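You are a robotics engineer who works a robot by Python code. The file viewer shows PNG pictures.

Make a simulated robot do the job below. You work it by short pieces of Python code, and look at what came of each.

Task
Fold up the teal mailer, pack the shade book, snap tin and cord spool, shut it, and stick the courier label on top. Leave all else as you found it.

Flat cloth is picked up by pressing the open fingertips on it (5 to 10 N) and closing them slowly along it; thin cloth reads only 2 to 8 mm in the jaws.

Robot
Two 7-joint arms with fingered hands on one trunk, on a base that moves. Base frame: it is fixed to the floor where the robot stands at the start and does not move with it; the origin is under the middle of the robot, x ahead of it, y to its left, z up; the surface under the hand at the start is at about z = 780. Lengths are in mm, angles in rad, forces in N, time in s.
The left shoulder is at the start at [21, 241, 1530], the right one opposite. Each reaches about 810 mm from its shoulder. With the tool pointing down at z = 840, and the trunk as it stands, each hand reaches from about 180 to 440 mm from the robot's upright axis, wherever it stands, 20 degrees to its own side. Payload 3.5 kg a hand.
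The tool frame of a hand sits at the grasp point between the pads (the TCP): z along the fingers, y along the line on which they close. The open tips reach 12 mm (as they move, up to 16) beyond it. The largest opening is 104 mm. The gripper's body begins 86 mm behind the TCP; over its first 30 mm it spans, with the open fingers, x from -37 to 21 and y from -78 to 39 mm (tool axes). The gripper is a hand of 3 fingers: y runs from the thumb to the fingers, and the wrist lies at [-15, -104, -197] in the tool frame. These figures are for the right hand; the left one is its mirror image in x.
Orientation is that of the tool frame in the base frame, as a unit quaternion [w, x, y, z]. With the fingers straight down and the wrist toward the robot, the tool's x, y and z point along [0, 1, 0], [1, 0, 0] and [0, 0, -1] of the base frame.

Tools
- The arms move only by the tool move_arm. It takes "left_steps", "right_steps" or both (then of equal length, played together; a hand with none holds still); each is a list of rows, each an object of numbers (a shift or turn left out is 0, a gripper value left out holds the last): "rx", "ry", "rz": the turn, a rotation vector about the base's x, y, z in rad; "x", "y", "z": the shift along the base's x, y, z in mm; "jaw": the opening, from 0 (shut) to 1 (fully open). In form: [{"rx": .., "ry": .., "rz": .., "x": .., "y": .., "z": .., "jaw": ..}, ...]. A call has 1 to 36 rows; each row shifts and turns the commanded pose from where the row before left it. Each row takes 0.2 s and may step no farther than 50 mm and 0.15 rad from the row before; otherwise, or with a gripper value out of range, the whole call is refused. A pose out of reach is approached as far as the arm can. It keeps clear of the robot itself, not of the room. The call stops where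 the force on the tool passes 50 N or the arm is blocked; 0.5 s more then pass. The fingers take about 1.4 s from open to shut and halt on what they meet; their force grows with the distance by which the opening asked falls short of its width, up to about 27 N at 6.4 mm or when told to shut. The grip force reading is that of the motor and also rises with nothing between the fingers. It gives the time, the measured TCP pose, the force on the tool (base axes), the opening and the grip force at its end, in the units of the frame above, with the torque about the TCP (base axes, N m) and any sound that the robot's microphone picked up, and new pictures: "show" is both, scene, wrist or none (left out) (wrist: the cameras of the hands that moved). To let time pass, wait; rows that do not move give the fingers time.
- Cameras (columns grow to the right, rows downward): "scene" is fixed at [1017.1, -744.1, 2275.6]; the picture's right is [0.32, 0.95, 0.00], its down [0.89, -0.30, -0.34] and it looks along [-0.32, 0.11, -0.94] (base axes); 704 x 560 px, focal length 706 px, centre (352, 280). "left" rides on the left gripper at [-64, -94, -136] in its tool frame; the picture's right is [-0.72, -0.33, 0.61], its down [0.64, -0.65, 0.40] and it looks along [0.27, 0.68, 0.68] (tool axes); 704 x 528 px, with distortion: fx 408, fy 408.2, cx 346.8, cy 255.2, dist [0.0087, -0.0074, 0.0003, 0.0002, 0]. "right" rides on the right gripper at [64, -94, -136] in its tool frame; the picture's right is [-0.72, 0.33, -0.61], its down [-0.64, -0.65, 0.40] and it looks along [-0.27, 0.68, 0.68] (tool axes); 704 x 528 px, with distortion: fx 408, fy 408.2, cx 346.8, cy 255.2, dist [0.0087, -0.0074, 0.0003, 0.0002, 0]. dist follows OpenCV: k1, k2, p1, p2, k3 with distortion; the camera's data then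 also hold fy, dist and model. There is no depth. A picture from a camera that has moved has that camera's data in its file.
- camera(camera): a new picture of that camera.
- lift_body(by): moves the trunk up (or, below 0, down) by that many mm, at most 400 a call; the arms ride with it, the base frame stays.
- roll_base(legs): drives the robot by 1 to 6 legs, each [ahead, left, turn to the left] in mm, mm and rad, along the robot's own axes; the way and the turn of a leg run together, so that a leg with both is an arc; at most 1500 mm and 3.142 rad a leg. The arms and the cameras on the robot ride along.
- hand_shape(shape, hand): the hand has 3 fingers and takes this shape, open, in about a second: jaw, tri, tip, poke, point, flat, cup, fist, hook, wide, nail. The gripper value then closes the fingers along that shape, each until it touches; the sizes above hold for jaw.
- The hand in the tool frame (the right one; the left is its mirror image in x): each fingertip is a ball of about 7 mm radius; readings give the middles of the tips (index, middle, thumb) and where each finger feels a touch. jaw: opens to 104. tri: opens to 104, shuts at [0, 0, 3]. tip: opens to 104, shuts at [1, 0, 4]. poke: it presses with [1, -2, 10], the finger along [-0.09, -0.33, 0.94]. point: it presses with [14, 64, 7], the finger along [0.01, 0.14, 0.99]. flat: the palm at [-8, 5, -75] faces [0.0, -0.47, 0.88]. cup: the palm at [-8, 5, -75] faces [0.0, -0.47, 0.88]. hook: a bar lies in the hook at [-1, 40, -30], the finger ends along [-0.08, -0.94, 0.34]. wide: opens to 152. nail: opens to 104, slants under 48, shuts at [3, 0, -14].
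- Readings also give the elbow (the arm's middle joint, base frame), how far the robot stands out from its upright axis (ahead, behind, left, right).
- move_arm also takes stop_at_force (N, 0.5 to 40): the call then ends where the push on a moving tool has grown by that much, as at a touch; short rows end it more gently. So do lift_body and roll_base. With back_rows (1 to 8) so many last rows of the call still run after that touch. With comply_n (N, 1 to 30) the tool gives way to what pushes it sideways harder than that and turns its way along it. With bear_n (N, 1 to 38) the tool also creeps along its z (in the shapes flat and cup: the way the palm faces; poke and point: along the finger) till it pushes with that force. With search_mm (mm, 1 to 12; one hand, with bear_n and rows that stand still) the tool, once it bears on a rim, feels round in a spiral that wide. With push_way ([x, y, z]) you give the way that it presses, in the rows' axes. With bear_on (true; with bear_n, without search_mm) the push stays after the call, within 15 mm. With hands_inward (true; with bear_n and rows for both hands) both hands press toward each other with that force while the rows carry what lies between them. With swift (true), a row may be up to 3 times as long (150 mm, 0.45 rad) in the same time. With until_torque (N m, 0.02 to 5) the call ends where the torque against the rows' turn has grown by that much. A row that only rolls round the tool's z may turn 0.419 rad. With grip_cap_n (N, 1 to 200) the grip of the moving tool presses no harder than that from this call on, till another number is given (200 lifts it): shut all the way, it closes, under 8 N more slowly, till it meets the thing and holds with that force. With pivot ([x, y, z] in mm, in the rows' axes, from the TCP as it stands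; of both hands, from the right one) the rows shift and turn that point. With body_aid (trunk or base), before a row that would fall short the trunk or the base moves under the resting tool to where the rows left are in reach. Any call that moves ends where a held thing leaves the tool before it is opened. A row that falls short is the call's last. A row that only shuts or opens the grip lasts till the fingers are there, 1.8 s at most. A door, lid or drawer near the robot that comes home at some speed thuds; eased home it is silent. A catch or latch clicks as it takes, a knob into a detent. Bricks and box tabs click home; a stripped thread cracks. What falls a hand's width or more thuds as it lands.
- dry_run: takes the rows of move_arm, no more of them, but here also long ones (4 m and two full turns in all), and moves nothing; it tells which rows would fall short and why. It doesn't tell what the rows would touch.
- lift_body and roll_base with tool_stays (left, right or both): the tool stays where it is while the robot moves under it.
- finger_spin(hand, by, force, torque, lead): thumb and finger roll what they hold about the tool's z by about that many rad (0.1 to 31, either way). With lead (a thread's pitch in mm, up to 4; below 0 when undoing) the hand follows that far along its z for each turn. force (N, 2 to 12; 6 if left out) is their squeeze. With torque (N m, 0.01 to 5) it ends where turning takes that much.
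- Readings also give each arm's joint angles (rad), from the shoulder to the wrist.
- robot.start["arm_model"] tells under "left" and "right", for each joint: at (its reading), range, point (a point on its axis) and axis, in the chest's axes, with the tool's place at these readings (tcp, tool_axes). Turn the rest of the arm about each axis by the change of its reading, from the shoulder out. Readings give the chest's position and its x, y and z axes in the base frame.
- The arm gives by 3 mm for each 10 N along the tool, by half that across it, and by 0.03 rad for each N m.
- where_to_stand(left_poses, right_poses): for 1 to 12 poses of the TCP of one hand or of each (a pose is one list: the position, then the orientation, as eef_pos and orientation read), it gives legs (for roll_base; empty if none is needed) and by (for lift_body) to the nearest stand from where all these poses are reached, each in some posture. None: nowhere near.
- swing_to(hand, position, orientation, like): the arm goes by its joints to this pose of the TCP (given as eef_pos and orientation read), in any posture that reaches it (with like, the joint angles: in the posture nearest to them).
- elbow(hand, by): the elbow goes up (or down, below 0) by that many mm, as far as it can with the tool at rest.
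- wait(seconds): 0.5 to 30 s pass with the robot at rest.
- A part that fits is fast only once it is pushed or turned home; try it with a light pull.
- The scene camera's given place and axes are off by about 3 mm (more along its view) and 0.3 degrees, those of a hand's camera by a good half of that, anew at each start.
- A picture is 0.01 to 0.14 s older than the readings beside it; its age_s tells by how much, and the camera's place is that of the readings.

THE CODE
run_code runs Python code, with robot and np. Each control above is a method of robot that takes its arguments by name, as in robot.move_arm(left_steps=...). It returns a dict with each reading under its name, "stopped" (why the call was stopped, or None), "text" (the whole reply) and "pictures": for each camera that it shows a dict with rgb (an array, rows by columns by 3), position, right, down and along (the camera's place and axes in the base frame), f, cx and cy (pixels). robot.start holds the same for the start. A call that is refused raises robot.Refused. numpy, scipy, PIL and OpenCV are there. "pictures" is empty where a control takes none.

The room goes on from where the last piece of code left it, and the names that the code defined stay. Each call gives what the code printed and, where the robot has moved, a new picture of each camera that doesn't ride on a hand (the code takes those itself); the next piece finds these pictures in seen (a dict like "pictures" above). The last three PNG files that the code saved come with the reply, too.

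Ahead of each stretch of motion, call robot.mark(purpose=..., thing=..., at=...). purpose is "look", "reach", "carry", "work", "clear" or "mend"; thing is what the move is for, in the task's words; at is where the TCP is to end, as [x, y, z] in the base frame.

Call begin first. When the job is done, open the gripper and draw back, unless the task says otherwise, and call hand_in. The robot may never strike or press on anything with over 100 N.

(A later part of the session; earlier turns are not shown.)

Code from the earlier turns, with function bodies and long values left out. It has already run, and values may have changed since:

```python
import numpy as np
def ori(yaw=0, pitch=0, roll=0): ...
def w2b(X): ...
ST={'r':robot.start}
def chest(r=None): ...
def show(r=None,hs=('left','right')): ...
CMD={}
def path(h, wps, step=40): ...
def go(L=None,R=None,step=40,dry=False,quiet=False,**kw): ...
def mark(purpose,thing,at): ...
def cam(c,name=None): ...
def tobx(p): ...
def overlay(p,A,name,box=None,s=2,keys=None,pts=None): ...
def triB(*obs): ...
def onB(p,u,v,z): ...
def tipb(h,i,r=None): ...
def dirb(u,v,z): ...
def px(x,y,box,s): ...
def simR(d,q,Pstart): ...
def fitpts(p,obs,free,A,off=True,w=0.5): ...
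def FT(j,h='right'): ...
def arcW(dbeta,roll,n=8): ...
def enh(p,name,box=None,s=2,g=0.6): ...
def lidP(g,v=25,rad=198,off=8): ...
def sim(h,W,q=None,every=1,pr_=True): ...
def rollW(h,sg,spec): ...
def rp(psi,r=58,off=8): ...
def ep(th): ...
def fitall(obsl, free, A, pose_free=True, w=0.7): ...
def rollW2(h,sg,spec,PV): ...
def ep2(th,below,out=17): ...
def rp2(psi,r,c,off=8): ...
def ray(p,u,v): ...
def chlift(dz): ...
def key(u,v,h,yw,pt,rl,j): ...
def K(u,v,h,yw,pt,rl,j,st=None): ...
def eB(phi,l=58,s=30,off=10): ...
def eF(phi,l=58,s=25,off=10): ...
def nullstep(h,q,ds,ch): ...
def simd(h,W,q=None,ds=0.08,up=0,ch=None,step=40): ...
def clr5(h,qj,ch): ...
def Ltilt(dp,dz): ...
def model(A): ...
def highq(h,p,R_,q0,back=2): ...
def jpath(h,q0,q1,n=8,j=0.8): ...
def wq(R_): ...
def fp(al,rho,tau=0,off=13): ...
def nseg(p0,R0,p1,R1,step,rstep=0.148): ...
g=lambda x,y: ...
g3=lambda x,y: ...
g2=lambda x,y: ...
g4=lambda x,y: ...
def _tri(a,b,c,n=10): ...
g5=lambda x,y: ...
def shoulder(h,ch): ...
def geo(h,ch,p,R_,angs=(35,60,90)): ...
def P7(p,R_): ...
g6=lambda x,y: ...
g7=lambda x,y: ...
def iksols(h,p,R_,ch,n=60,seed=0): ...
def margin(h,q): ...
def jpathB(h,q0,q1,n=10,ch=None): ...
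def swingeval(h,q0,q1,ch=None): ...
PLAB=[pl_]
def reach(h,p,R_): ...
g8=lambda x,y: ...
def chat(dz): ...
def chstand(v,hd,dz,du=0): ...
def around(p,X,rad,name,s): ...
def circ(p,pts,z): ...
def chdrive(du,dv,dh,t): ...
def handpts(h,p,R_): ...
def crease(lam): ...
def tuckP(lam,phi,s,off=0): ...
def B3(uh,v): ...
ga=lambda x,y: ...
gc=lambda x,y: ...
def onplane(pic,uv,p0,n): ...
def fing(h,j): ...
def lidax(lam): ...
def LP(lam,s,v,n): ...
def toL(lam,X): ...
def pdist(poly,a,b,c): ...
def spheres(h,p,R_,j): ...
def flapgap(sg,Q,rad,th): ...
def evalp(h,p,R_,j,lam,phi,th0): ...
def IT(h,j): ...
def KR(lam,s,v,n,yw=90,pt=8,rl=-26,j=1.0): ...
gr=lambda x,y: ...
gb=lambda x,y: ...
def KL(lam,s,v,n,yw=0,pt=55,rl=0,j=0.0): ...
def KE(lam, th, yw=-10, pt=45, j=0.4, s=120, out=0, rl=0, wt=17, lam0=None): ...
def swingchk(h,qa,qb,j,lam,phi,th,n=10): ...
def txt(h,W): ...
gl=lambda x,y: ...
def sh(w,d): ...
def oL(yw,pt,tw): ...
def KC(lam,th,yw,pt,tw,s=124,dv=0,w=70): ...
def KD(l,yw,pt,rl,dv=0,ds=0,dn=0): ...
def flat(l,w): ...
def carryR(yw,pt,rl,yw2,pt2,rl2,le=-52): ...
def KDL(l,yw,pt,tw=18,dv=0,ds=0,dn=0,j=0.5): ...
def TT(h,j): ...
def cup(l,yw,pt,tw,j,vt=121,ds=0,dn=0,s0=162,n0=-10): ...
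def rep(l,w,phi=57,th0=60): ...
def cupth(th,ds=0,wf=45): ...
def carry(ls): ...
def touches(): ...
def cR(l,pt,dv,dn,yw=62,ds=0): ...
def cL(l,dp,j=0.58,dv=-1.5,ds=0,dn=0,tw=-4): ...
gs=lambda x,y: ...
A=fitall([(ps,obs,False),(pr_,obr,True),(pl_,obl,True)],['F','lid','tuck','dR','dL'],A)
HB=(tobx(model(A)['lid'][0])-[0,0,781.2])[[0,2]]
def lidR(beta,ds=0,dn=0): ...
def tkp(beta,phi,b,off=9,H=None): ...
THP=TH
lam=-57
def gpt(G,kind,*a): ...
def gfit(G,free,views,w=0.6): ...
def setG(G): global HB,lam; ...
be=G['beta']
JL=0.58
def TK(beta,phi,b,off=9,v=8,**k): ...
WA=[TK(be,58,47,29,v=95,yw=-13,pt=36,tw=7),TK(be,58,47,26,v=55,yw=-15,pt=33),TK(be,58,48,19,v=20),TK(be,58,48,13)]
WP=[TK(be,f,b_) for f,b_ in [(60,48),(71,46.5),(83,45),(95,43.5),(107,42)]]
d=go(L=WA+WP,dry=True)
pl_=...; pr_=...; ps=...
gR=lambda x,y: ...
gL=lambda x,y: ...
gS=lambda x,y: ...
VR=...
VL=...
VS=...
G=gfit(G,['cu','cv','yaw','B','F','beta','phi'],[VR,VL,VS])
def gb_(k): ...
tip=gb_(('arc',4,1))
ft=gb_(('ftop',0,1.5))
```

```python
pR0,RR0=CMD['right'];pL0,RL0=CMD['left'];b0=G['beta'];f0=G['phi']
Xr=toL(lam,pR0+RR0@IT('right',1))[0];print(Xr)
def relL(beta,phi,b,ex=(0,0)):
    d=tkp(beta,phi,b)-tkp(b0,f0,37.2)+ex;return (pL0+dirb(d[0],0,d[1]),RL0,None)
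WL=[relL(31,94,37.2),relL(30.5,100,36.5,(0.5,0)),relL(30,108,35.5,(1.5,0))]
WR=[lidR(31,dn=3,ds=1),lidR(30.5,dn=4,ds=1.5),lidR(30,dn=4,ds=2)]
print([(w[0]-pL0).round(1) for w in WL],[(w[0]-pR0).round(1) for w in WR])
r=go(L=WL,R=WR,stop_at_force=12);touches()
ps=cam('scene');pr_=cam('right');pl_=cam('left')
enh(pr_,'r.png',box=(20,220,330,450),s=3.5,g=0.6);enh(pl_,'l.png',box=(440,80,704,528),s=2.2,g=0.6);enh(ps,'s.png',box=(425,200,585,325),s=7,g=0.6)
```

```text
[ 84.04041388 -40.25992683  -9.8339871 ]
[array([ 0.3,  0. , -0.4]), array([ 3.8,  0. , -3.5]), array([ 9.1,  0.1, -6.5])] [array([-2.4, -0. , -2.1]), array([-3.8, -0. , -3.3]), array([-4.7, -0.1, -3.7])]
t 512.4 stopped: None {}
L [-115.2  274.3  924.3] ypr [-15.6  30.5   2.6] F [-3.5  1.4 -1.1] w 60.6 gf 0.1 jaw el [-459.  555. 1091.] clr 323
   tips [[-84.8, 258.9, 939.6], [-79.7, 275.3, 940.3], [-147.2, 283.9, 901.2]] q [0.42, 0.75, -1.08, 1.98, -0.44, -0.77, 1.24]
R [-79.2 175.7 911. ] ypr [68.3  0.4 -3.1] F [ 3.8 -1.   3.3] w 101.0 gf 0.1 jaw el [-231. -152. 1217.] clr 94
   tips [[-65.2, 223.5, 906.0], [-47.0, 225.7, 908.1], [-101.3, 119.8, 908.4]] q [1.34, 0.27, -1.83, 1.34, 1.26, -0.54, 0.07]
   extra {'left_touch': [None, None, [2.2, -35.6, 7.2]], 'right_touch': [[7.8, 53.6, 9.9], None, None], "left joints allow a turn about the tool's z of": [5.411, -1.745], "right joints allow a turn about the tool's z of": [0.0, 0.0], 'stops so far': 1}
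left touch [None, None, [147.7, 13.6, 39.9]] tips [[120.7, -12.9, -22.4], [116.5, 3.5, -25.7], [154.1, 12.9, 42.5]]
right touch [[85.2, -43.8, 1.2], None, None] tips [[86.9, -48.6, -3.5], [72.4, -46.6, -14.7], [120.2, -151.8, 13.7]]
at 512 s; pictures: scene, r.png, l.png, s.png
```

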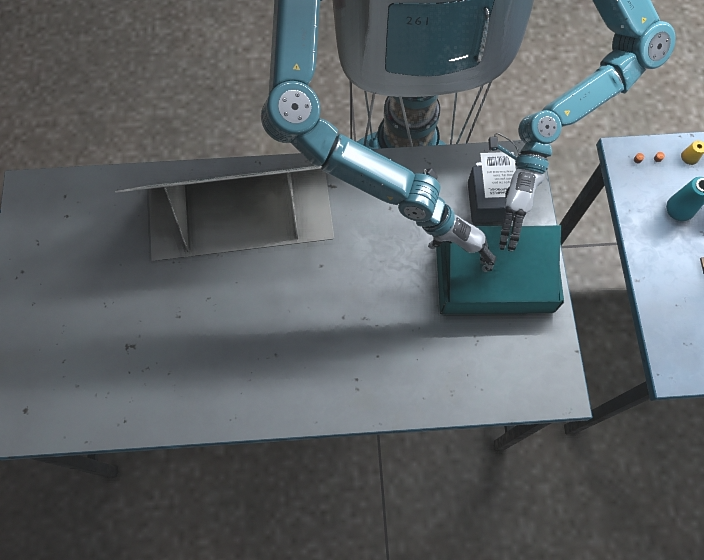

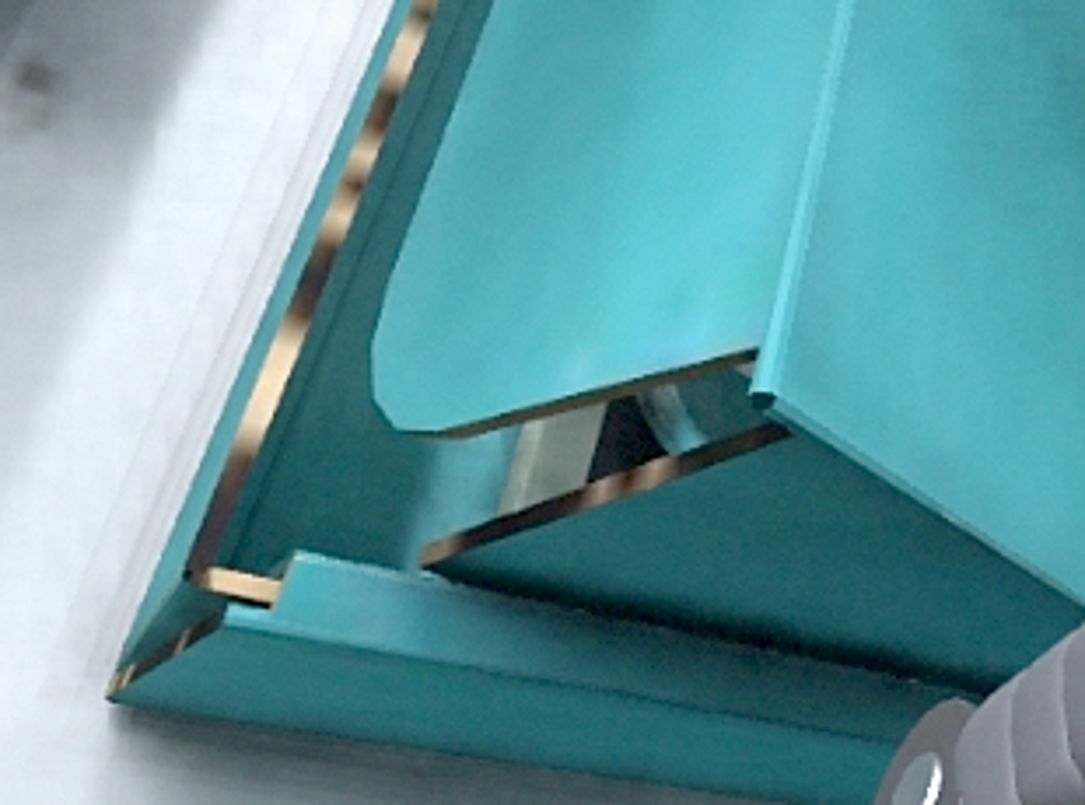

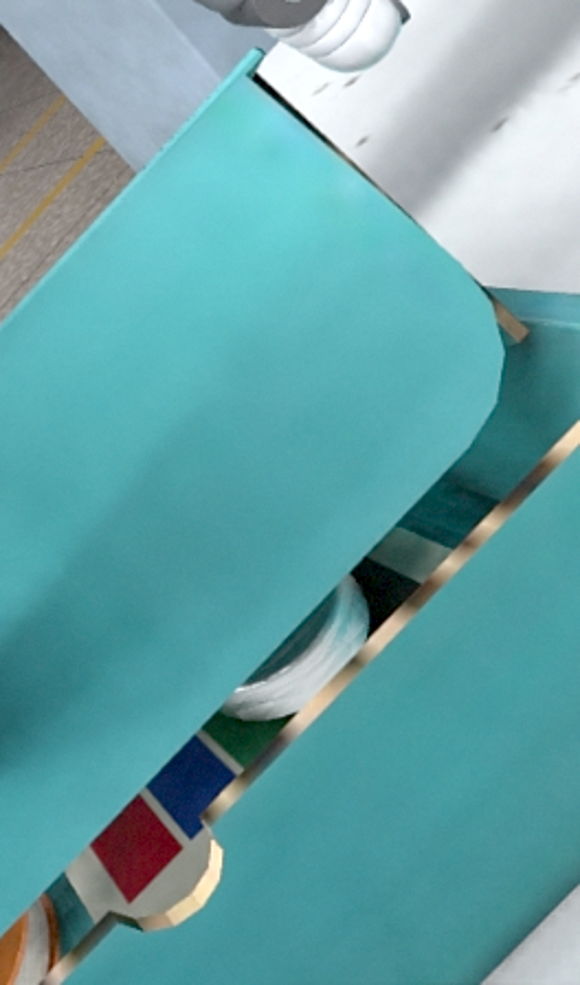

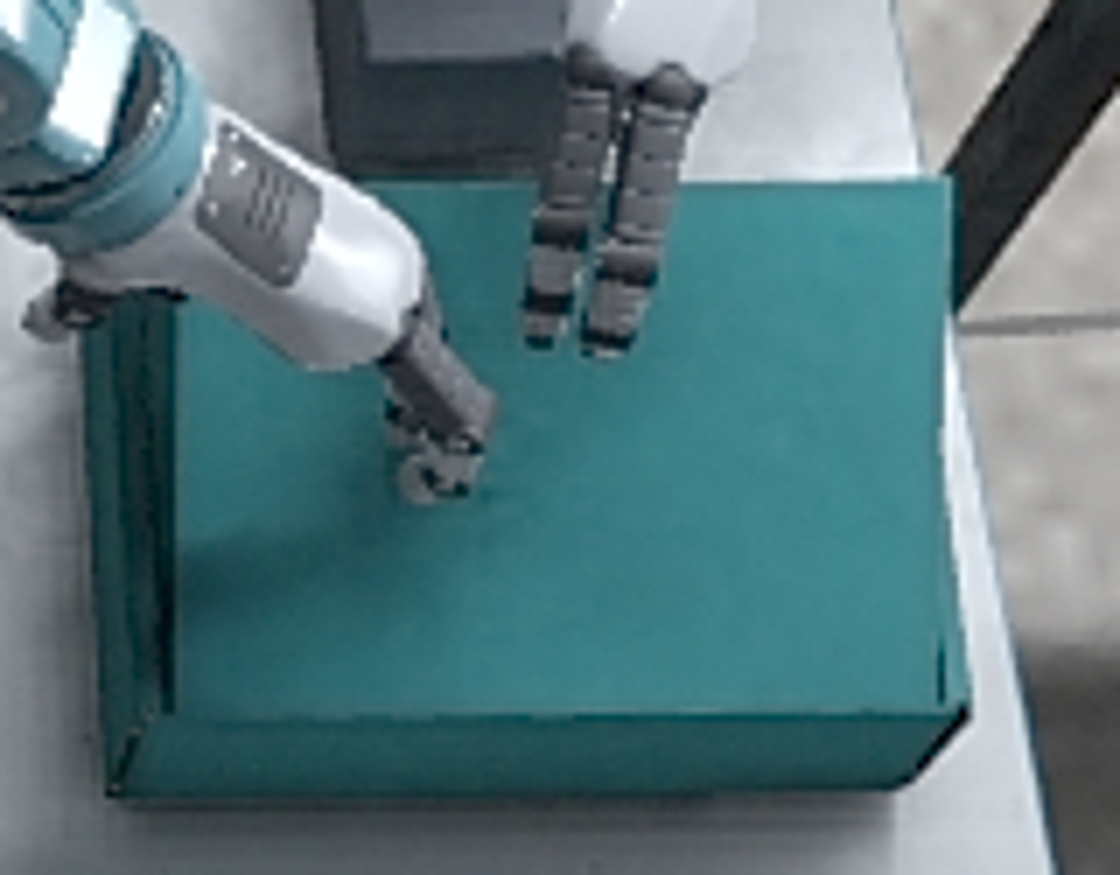

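```python
VR=(pr_,[(('t0',-1),gR(758,347)),(('lid',None,-115.5),gR(768,394)),(('arc',0,-1),gR(436,432)),(('arc',1,-1),gR(394,429)),(('arc',2,-1),gR(372,398)),(('ftop',-122.5,-1.5),gR(186,573)),(('box',-81,-127,0),gR(108,698))],[(('arc',4,-1),('arc',4,0.2),gR(490,8))],True)
VL=(pl_,[(('t0',-1),gL(252,77)),(('arc',1,-1),gL(490,298)),(('arc',2,-1),gL(504,346)),(('arc',3,-1),gL(498,400)),(('arc',4,-1),gL(470,449))],[(('ftop',-100,0),('ftop',-20,0),gL(575,440)),(('ftop',-100,0),('ftop',-20,0),gL(215,808)),(('arc',4,-1),('arc',4,0.4),gL(5,925))],True)
VS=(ps,[(('box',82,-126,0),gS(112,798)),(('box',82,126,0),gS(902,786)),(('lid',None,115.5),gS(950,177))],[(('lid',0,-115),('lid',0,115),gS(220,714)),(('lid',0,-115),('lid',0,115),gS(930,712))],False)
G=gfit(G,['cu','cv','yaw','B','F','beta','phi'],[VR,VL,VS]);setG(G);print(HB);touches()
tip=gb_(('arc',4,1));ft=gb_(('ftop',0,1.5));print('tip',tip,'wall inner top',ft,'r tip',np.hypot(*(tip[[0,2]]-HB)),'r wall',np.hypot(*(ft[[0,2]]-HB)))
print(tipb('left',2)-[0,0,781.2],tipb('left',0)-[0,0,781.2],tipb('right',0)-[0,0,781.2],ST['r']['right_fingertips'])
```

```text
{'cu': -70.9, 'cv': 270.9, 'yaw': -0.9, 'B': 91.1, 'F': 86.8, 'beta': 28.4, 'phi': 103.9} off [-0.1 -1.1 -0.1  4.8  0.1  0.3] 
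res [-0.1 -0.7 -0.1 -1.3 -0.3  0.9  0.7 -0.3 -0.1  0.1 -0.1  0.2 -0.   0.3
 -0.7 -0.4  0.2 -0.3  2.9  0.1  0.2 -0.6 -0.9  0.5  0.6  0.1  0.8 -0.4
 -0.2 -0.2 -1.5 -0.5  0.9  1.  -0.9  0.4 -0.2  0.7  0.2  0.5 -0.4  0.6]
[79.48775659 76.9851487 ]
left touch [None, None, [151.2, 12.7, 34.2]] tips [[120.8, -12.2, -27.2], [116.9, 4.3, -30.1], [157.7, 11.7, 36.5]]
right touch [[85.6, -42.6, -2.4], None, None] tips [[87.0, -47.3, -7.2], [72.1, -44.8, -17.8], [118.4, -151.6, 7.0]]
tip [-79.6  89.   85.2] wall inner top [-83.8   0.   76.4] r tip 159.29971148573088 r wall 163.28880504148202
[-76.5  11.7 120. ] [-13.8 -12.2 158.4] [  6.4 -47.3 124.8] [[4.9, 49.6, 5.1], [-11.3, 58.4, 3.9], [0.0, -60.1, 2.2]]
at 512 s; pictures: none, as the robot has not moved
```

```python
pR0,RR0=CMD['right'];pL0,RL0=CMD['left'];b0=G['beta'];f0=G['phi']
Xr=toL(lam,pR0+RR0@IT('right',1))[0];print(Xr)
def relL(beta,phi,b,ex=(0,0)):
    d=tkp(beta,phi,b)-tkp(b0,f0,36)+ex;return (pL0+dirb(d[0],0,d[1]),RL0,None)
bs=[27,24.5,22,19.5]
WL=[relL(27,106,36),relL(24.5,106.5,36),relL(22,106,36),relL(19.5,105,35)]
WR=[lidR(b_,ds=0.5,dn=0.5) for b_ in bs]
print([(w[0]-pL0).round(1) for w in WL],[(w[0]-pR0).round(1) for w in WR])
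mark('work','teal mailer: lid and tuck',lidR(0)[0])
r=go(L=WL,R=WR,stop_at_force=8);touches()
ps=cam('scene');pr_=cam('right');pl_=cam('left')
enh(pr_,'r.png',box=(0,120,380,450),s=2.6,g=0.6);enh(pl_,'l.png',box=(340,80,704,528),s=2.0,g=0.6);enh(ps,'s.png',box=(425,200,585,325),s=7,g=0.6)
```

```text
[ 86.39651224 -39.00654527  -7.88994297]
[array([ 0.2, -0. , -4.6]), array([ -1.1,   0. , -11.6]), array([ -2.6,   0. , -18.4]), array([ -4. ,   0.1, -24.2])] [array([-1.9,  0. , -2. ]), array([-3.8,  0.1, -5.3]), array([-5.6,  0.1, -8.7]), array([ -7.2,   0.1, -12.1])]
t 513.9 stopped: None {}
L [-119.5  274.6  900.6] ypr [-15.4  30.4   2.7] F [-5.3  2.3 -1.3] w 59.1 gf 0.0 jaw el [-466.  544. 1085.] clr 324
   tips [[-89.0, 259.2, 915.9], [-84.0, 275.6, 916.6], [-149.7, 283.7, 878.6]] q [0.39, 0.73, -1.09, 1.91, -0.53, -0.72, 1.31]
R [-86.4 175.6 900.3] ypr [68.1  0.7 -3. ] F [ 3.4 -1.5  3.9] w 101.0 gf 0.1 jaw el [-234. -152. 1210.] clr 83
   tips [[-72.9, 224.4, 895.5], [-54.0, 225.6, 897.7], [-108.7, 119.8, 897.4]] q [1.32, 0.27, -1.83, 1.35, 1.2, -0.52, 0.11]
   extra {'left_touch': [None, None, [0.7, -32.4, 5.8]], 'right_touch': [[9.0, 53.6, 10.0], None, None], "left joints allow a turn about the tool's z of": [5.411, -1.745], "right joints allow a turn about the tool's z of": [0.0, 0.0], 'stops so far': 1}
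left touch [None, None, [143.6, 10.8, 53.8]] tips [[113.2, -12.0, -4.3], [109.3, 4.5, -7.2], [149.1, 11.5, 57.6]]
right touch [[87.7, -42.3, 10.7], None, None] tips [[88.8, -46.6, 5.7], [73.3, -45.1, -5.3], [119.7, -151.7, 20.3]]
at 514 s; pictures: scene, r.png, l.png, s.png
```

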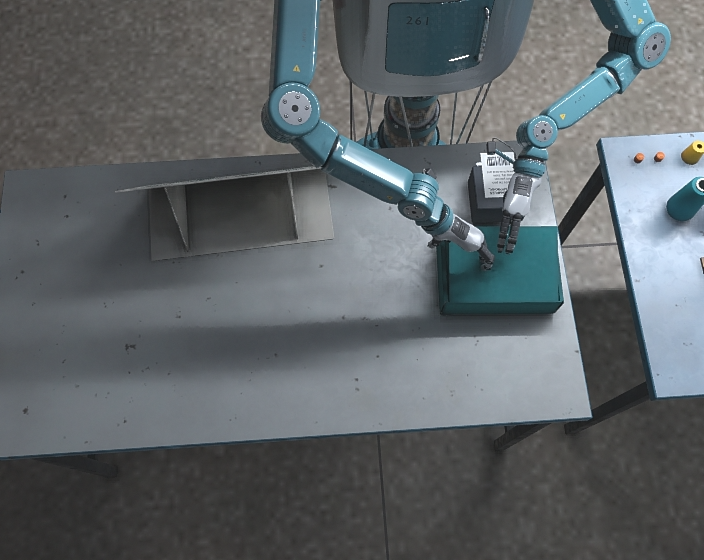

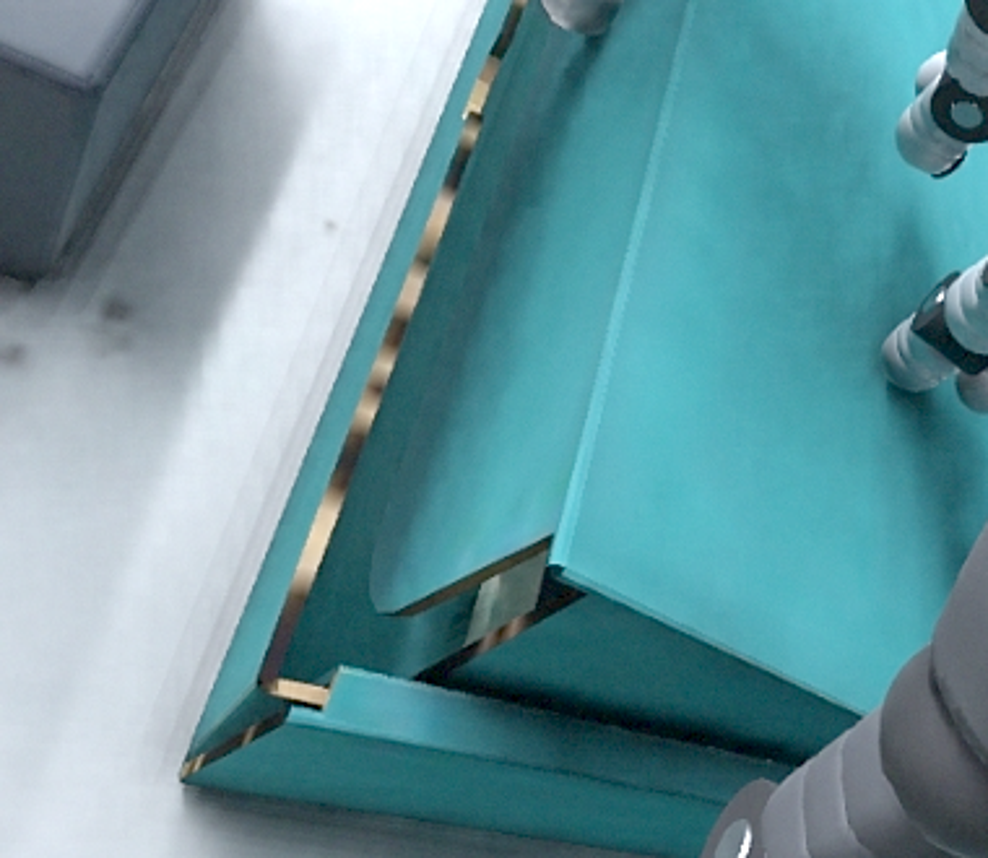

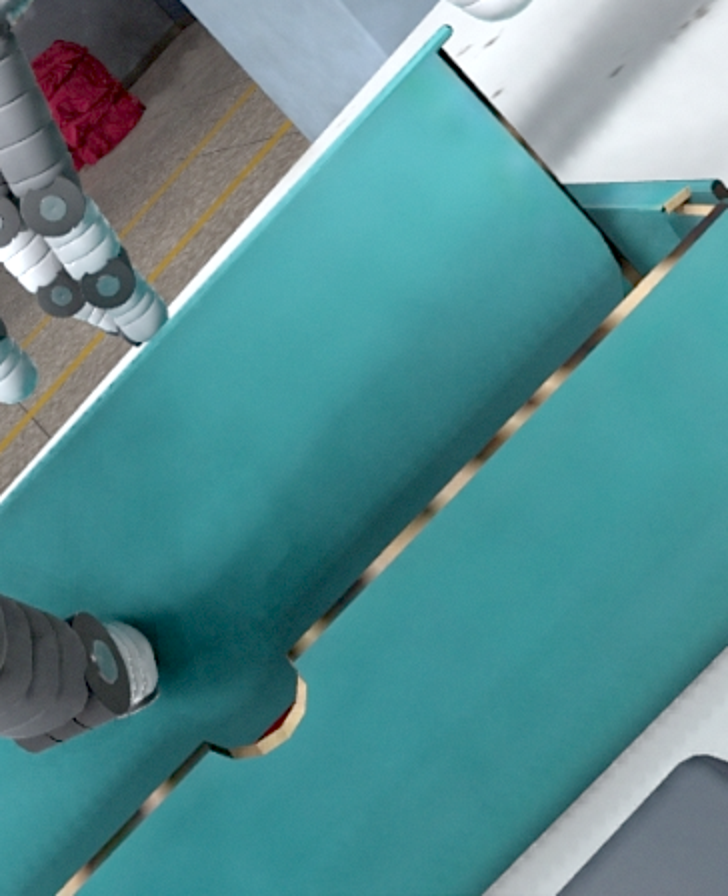

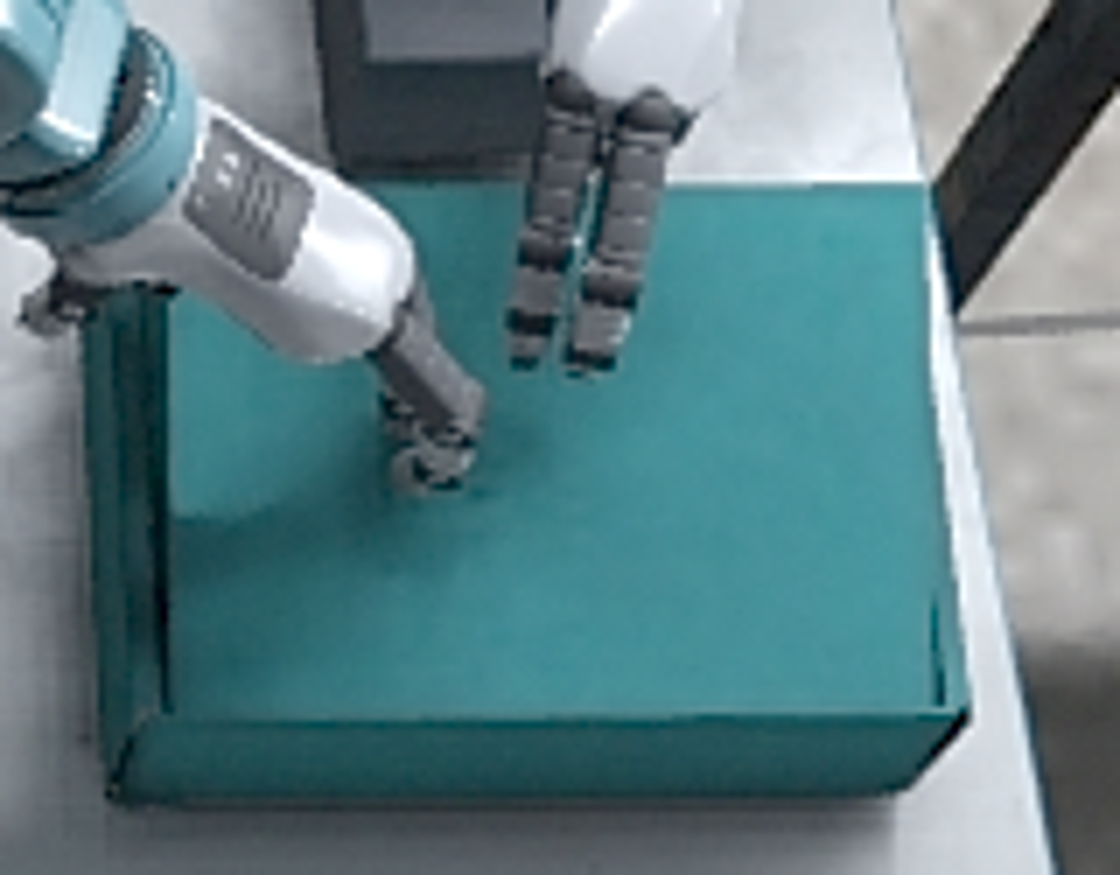

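```python
print(len(PLAB),w2b(PLAB[0]['position']).round())
enh(PLAB[0],'a.png',s=1.6,g=0.8)
enh(robot.start['pictures']['scene'],'b.png',box=(455,135,545,230),s=9,g=0.8)
```

```text
1 [-212.  476. 1053.]
at 514 s; pictures: a.png, b.png
```

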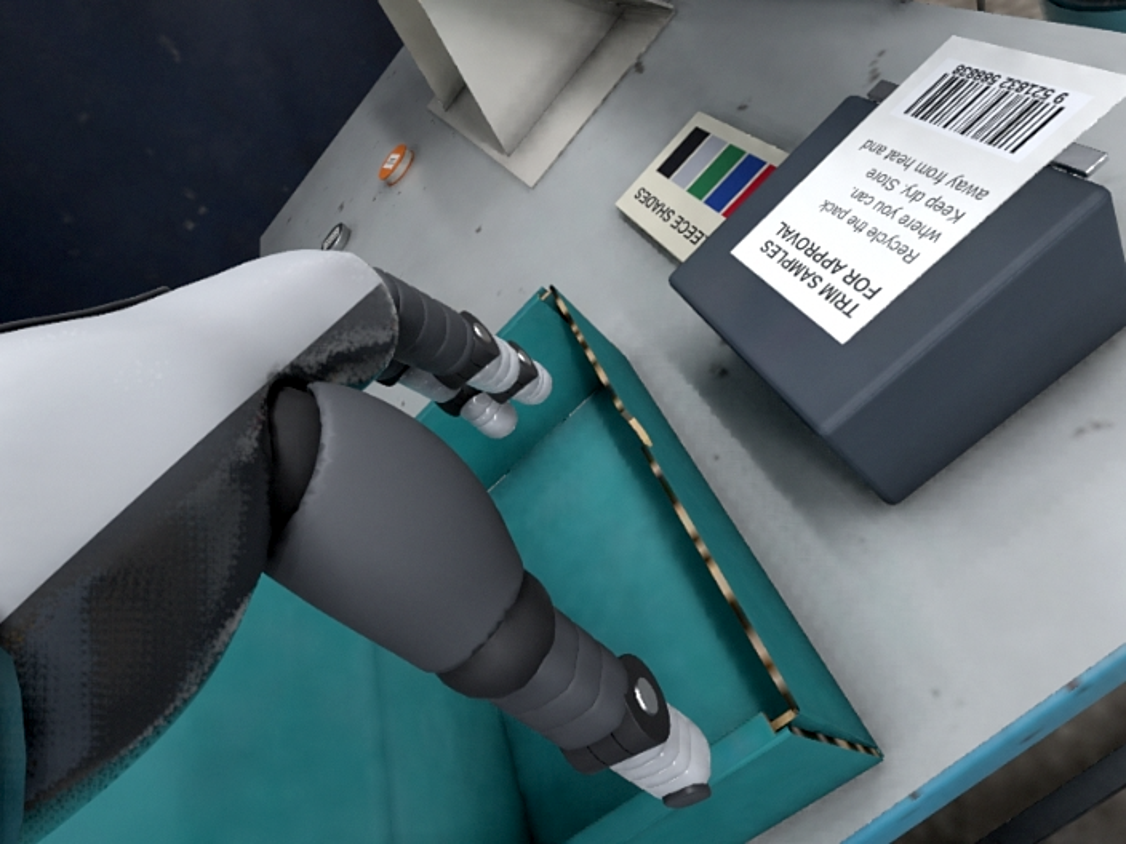

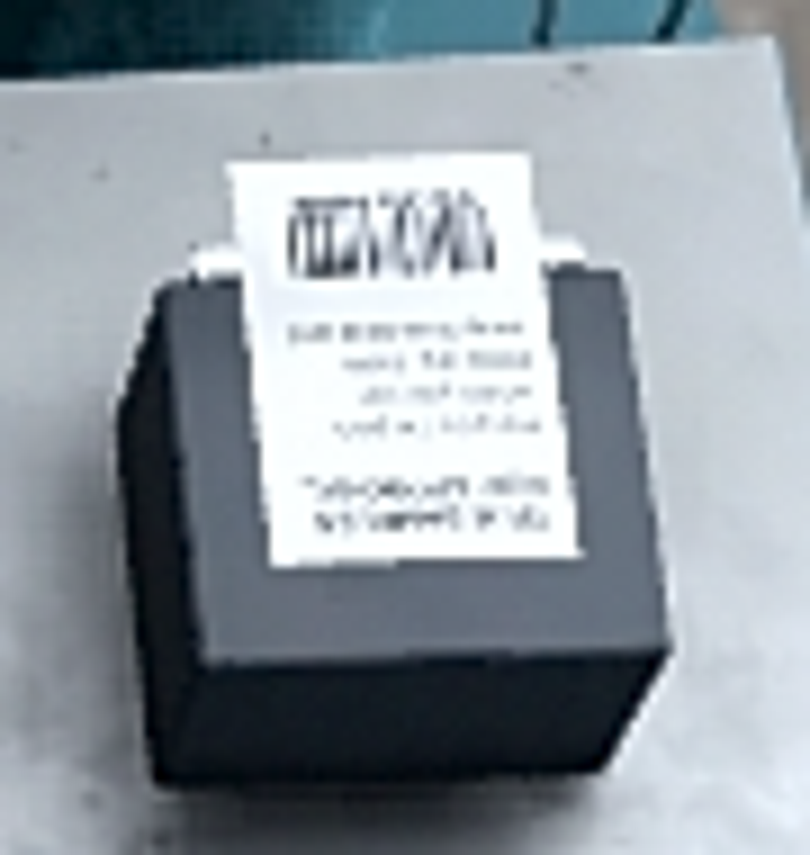

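```python
pL0,RL0=CMD['left']
WL=[(pL0+dirb(-9,0,1),RL0,None),(pL0+dirb(-20,2,8),RL0,None),(pL0+dirb(-32,6,20),RL0,None),(pL0+dirb(-44,12,28),RL0,None)]
WR=[lidR(b_,ds=0.5,dn=0.5) for b_ in (18.5,16.5,13,9)]
r=go(L=WL,R=WR,stop_at_force=14,quiet=True);show(r)
if not r['stopped']:
    r=go(R=[lidR(b_,ds=0.5,dn=0.5) for b_ in (6,3,0,-2,-4,-6)],stop_at_force=9)
print(tipb('right',0)-[0,0,781.2],tipb('right',1)-[0,0,781.2],tipb('right',2)-[0,0,781.2])
ps=cam('scene');pr_=cam('right');pl_=cam('left')
enh(pr_,'r.png',s=1.6,g=0.7);enh(pl_,'l.png',s=1.5,g=0.7);enh(ps,'s.png',box=(425,200,585,325),s=7,g=0.6)
```

```text
t 516.6 stopped: None {}
L [-161.7  287.5  930.2] ypr [-15.4  30.9   2.7] F [-0.9 -0.2 -0.2] w 58.8 gf 0.1 jaw el [-496.  578. 1099.] clr 342
   tips [[-131.4, 272.2, 945.8], [-126.3, 288.6, 946.5], [-191.7, 296.5, 907.9]] q [0.3, 0.85, -1.07, 2.13, -0.54, -0.81, 1.3]
R [-92.7 176.3 885.4] ypr [68.5  0.7 -2.9] F [ 1.  -0.7  4.1] w 100.7 gf 0.1 jaw el [-238. -152. 1199.] clr 72
   tips [[-79.5, 225.3, 881.4], [-60.6, 226.5, 882.8], [-114.6, 120.4, 882.5]] q [1.28, 0.26, -1.84, 1.34, 1.17, -0.5, 0.12]
   extra {'right_touch': [[10.2, 54.7, 9.9], None, None], "left joints allow a turn about the tool's z of": [1.571, -1.92], "right joints allow a turn about the tool's z of": [0.0, 0.0], 'stops so far': 1}
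t 518.5 stopped: stopped in row 6 (right hand): the force on the tool changed by as much as was asked; the commanded pose now lies on the row's line, as far along as the tool got {}
R [-95.9 175.3 868.1] ypr [68.6  0.4 -2.6] F [-0.7 -0.   4. ] w 100.5 gf 0.1 jaw el [-241. -150. 1190.] clr 61
   tips [[-83.7, 223.0, 863.4], [-63.9, 225.6, 865.2], [-117.7, 119.3, 865.4]] q [1.25, 0.25, -1.84, 1.3, 1.16, -0.48, 0.1]
   extra {'right_touch': [[8.9, 53.2, 11.6], [-6.9, 62.6, 11.2], None], "right joints allow a turn about the tool's z of": [0.0, 0.0], 'stops so far': 1, 'stopped in row 6 (right hand)': "the force on the tool changed by as much as was asked; the commanded pose now lies on the row's line, as far along as the tool got"}
[-12.1 -48.1  82.2] [  7.7 -45.3  84. ] [ -44.3 -152.3   84.2]
at 518 s; pictures: scene, r.png, l.png, s.png
```

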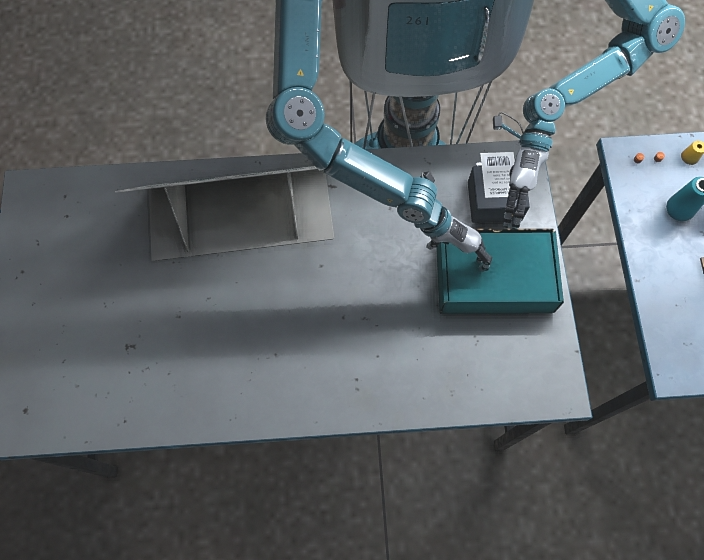

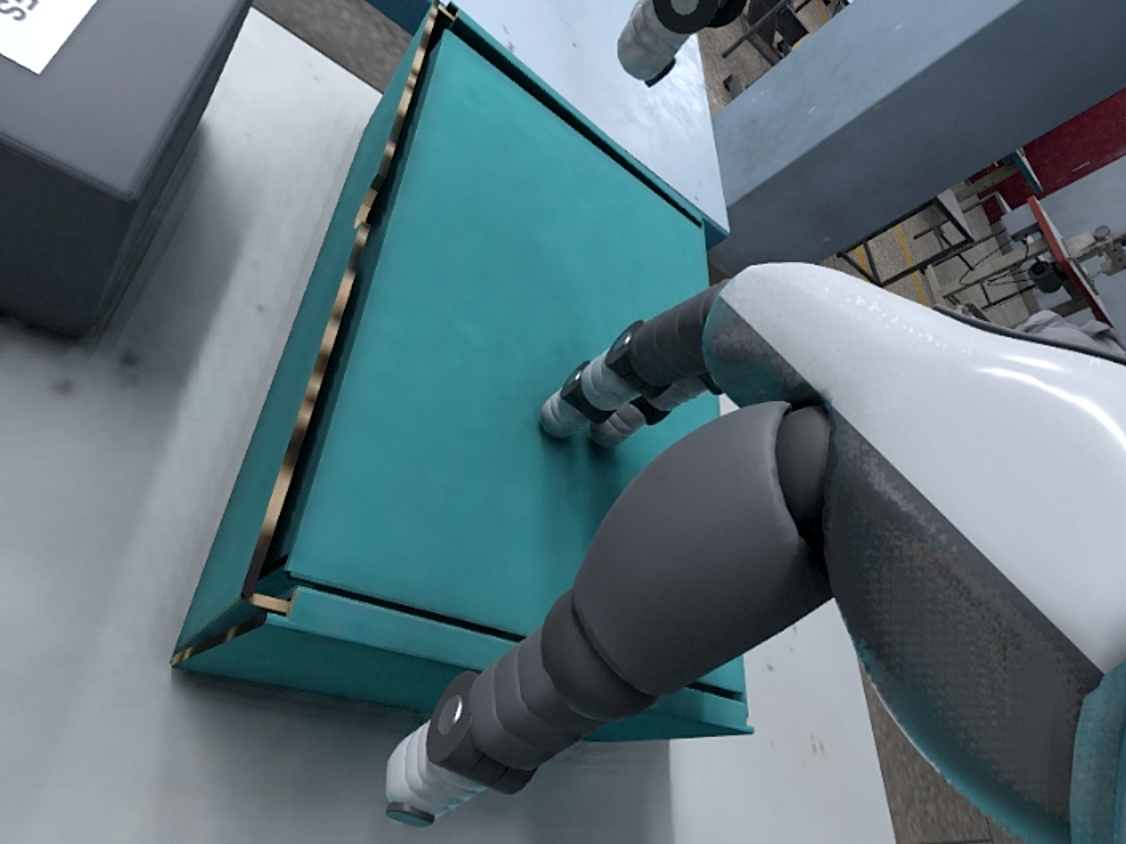

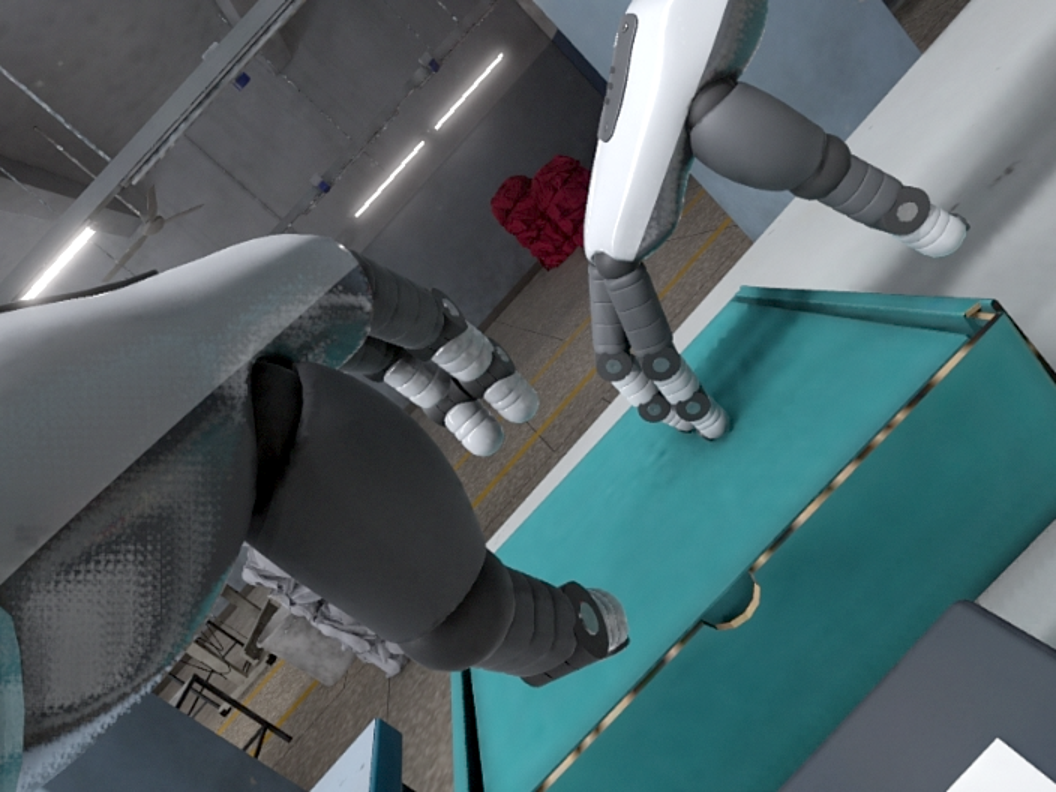

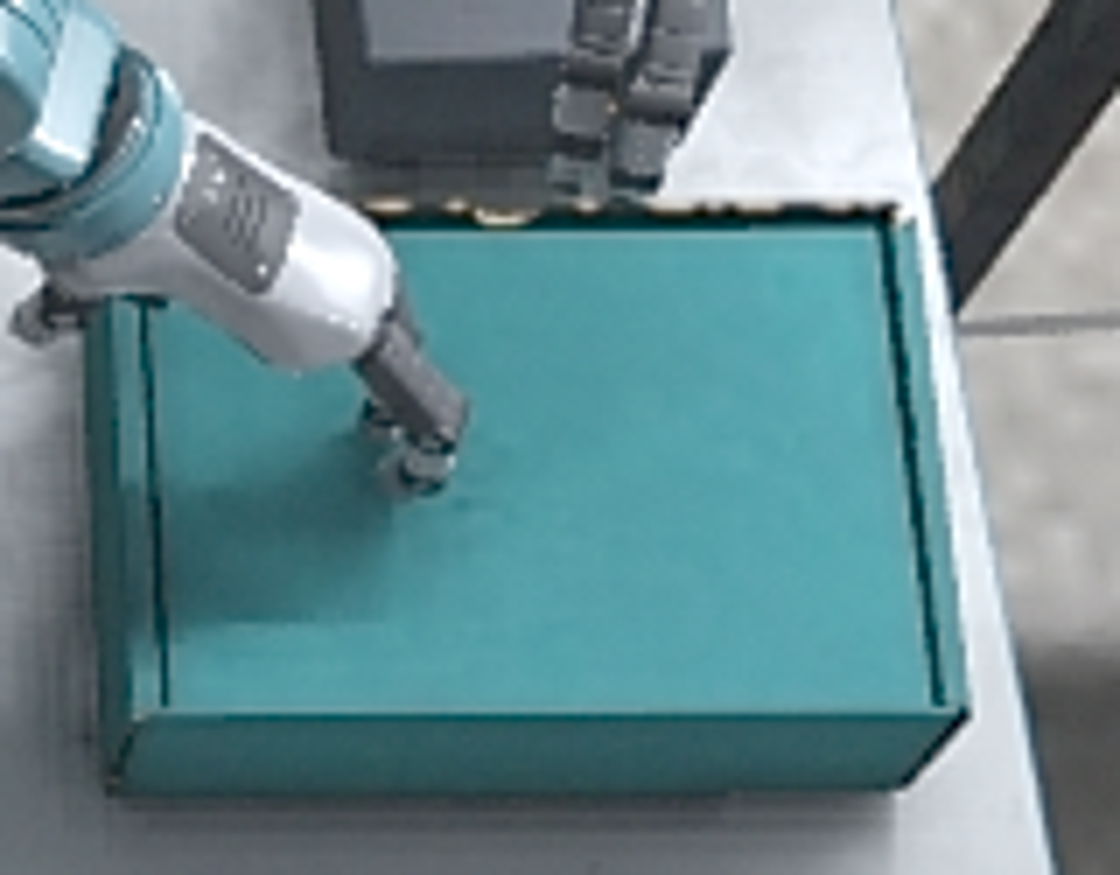

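```python
S0=robot.start['pictures']['scene'];g0=lambda x,y:px(x,y,(455,135),9);gP=lambda x,y:px(x,y,(0,0),1.6)
for n,a,b in (('nearR',(225,162),(952,37)),('farR',(273,567),(731,252)),('farL',(585,558),(842,343)),('barL',(585,240),(1108,153)),('barR',(190,252),(884,80)),('bodyfarL',(670,648),(828,437))):
    print(n,triB((S0,*g0(*a)),(PLAB[0],*gP(*b))))
print('farR by R+L cams',triB((pr_,*gr(38,73)),(PLAB[0],*gP(731,252))),triB((pl_,*gl(997,740)),(PLAB[0],*gP(731,252))))
print([onB(S0,*g0(*a),859.5).round(1) for a in ((225,162),(527,154),(585,558),(273,567))])
ch=chest();print(ch[0])
for yw in (0,-20,-40,-60):
    for pt in (45,60,75):
        R_=ori(yw,pt,0);p=np.array([-345,300,860.])
        sols=iksols('left',p,R_,ch,n=25);wr=p+R_@np.array([15,-104,-197]);cm=p+R_@np.array([-64,-94,-136])
        print(yw,pt,'wr',wr.round(),'cam',cm.round(),len(sols),reach('left',p,R_)[:200])
```

```text
nearR (array([-349.3,  251.7,  857.5]), [1.3, 1.3])
farR (array([-235.8,  253.2,  858.7]), [0.2, 0.2])
farL (array([-235.2,  330. ,  861.3]), [0.7, 0.7])
barL (array([-324. ,  340.3,  860. ]), [0.4, 0.4])
barR (array([-325.2,  240.9,  856.8]), [0.3, 0.3])
bodyfarL (array([-211.4,  350.1,  856. ]), [0.4, 0.4])
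farR by R+L cams (array([-236.4,  250.6,  856.6]), [0.1, 0.1]) (array([-235.9,  254.8,  860.1]), [0.1, 0.1])
[array([-349.6,  251.5,  859.5]), array([-349.7,  328.5,  859.5]), array([-235.4,  330.6,  859.5]), array([-235.1,  253. ,  859.5])]
[-552.16485928  120.43582594 1311.3       ]
0 45 wr [-558.  315.  926.] cam [-508.  236.  890.] 11 every row is in reach
0 60 wr [-568.  315.  868.] cam [-510.  236.  847.] 11 every row is in reach
0 75 wr [-562.  315.  811.] cam [-501.  236.  804.] 11 every row is in reach
-20 45 wr [-540.  387.  926.] cam [-520.  295.  890.] 10 every row is in reach
-20 60 wr [-549.  390.  868.] cam [-522.  296.  847.] 10 every row is in reach
-20 75 wr [-544.  388.  811.] cam [-513.  293.  804.] 9 every row is in reach
-40 45 wr [-498.  448.  926.] cam [-511.  356.  890.] 9 every row is in reach
-40 60 wr [-506.  455.  868.] cam [-512.  357.  847.] 9 every row is in reach
-40 75 wr [-502.  451.  811.] cam [-505.  351.  804.] 16 every row is in reach
-60 45 wr [-438.  492.  926.] cam [-482.  409.  890.] 14 every row is in reach
-60 60 wr [-443.  500.  868.] cam [-483.  411.  847.] 15 every row is in reach
-60 75 wr [-441.  496.  811.] cam [-478.  403.  804.] 14 every row is in reach
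at 518 s; pictures: scene
```

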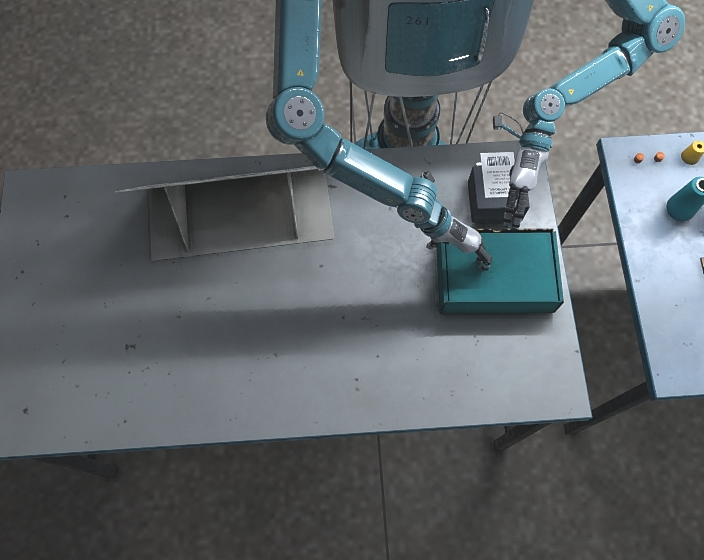

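```python
YL=-6
WL=[((-230,292,928),ori(-12,42,0),0.27),((-310,292,915),ori(-9,55,0),0.27),((-372,292,898),ori(YL,65,0),0.27),((-382,292,875),ori(YL,70,0),0.27),((-374,291,860),ori(YL,72,0),0.27)]
n=len(path('left',WL));pR0,RR0=CMD['right']
WR=[(pR0+[0,0,3],RR0,None),(pR0+[0,0,8],RR0,None),(pR0+[0,-3,18],RR0,None),(pR0+[5,-12,32],RR0,None)]+[(None,None,None)]*(n-4)
sim('left',WL)
d=go(L=WL,R=WR,dry=True)
if 'every row is in reach' in d['text'] and 'short' not in d['text']:
    mark('reach','courier label',(-339,290,859))
    r=go(L=WL,R=WR)
    ps=cam('scene');pr_=cam('right');pl_=cam('left')
    enh(pr_,'r.png',s=1.6,g=0.7);enh(pl_,'l.png',s=1.5,g=0.8);enh(ps,'s.png',box=(425,110,585,325),s=4.5,g=0.7)
```

```text
0 [-126.   15.  150.] camB [-364.  261.  982.] el [-537.  575. 1096.] toOther 168 sw 325 clr 347 e 0 [ 0.1   0.86 -1.02  2.16 -0.88 -0.8   1.49]
1 [-159.   18.  147.] camB [-401.  263.  966.] el [-571.  575. 1097.] toOther 192 sw 327 clr 357 e 0 [-0.06  0.87 -1.    2.15 -1.2  -0.82  1.72]
2 [-186.   18.  143.] camB [-429.  260.  950.] el [-590.  572. 1096.] toOther 204 sw 336 clr 358 e 0 [-0.15  0.86 -1.02  2.11 -1.45 -0.89  1.87]
3 [-213.   18.  138.] camB [-457.  258.  933.] el [-605.  567. 1095.] toOther 215 sw 351 clr 358 e 0 [-0.21  0.84 -1.06  2.05 -1.66 -0.99  2.01]
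4 [-239.   17.  134.] camB [-483.  255.  916.] el [-617.  560. 1092.] toOther 228 sw 369 clr 359 e 0 [-0.25  0.82 -1.11  1.97 -1.83 -1.1   2.11]
5 [-270.   17.  125.] camB [-513.  250.  893.] el [-630.  547. 1085.] toOther 249 sw 396 clr 361 e 0 [-0.3   0.77 -1.15  1.85 -1.99 -1.26  2.21]
6 [-301.   16.  117.] camB [-541.  245.  870.] el [-641.  530. 1076.] toOther 271 sw 427 clr 365 e 0 [-0.33  0.7  -1.19  1.7  -2.12 -1.41  2.28]
7 [-311.   16.   94.] camB [-548.  245.  833.] el [-638.  506. 1059.] toOther 287 sw 470 clr 365 e 0 [-0.29  0.6  -1.2   1.47 -2.2  -1.54  2.4 ]
8 [-303.   15.   79.] camB [-538.  244.  813.] el [-629.  490. 1048.] toOther 288 sw 491 clr 363 e 0 [-0.25  0.54 -1.2   1.33 -2.22 -1.59  2.47]
left pred clr [347, 357, 358, 358, 359, 361, 365, 365, 363] maxerr 0 elbow [-629.  490. 1048.] q [-0.25  0.54 -1.2   1.33 -2.22 -1.59  2.47] sh-wr 491
right pred clr [61, 65, 70, 79, 79, 79, 79, 79, 79] maxerr 0 elbow [-235. -168. 1211.] q [ 1.31  0.31 -1.83  1.39  1.2  -0.53  0.09] sh-wr 482
9 rows; every row is in reach
left fingertips at the last pose, as now bent (base frame): [[330.0, -167.0, 889.0], [337.0, -151.0, 889.0], [309.0, -151.0, 819.0]]
right fingertips at the last pose, as now bent (base frame): [[576.0, -320.0, 894.0], [595.0, -323.0, 896.0], [512.0, -409.0, 897.0]]
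t 520.8 stopped: None {}
L [-372.   294.5  854.5] ypr [-6.6 71.1  0.2] F [-0.7 -0.  -0.9] w 27.1 gf 0.1 jaw el [-628.  494. 1048.] clr 364
   tips [[-361.8, 287.5, 872.8], [-360.6, 304.3, 873.1], [-376.3, 295.5, 832.7]] q [-0.24, 0.55, -1.2, 1.33, -2.21, -1.57, 2.48]
R [-89.9 164.8 900.1] ypr [68.6  0.  -2.8] F [-0.3  0.1  0.5] w 101.6 gf 0.1 jaw el [-232. -164. 1207.] clr 79
   tips [[-73.7, 222.3, 896.7], [-57.9, 215.0, 896.8], [-111.7, 108.8, 897.9]] q [1.31, 0.3, -1.83, 1.38, 1.2, -0.54, 0.1]
   extra {"left joints allow a turn about the tool's z of": [1.92, -0.873], "right joints allow a turn about the tool's z of": [2.443, 0.0], 'stops so far': 1}
at 521 s; pictures: scene, r.png, l.png, s.png
```

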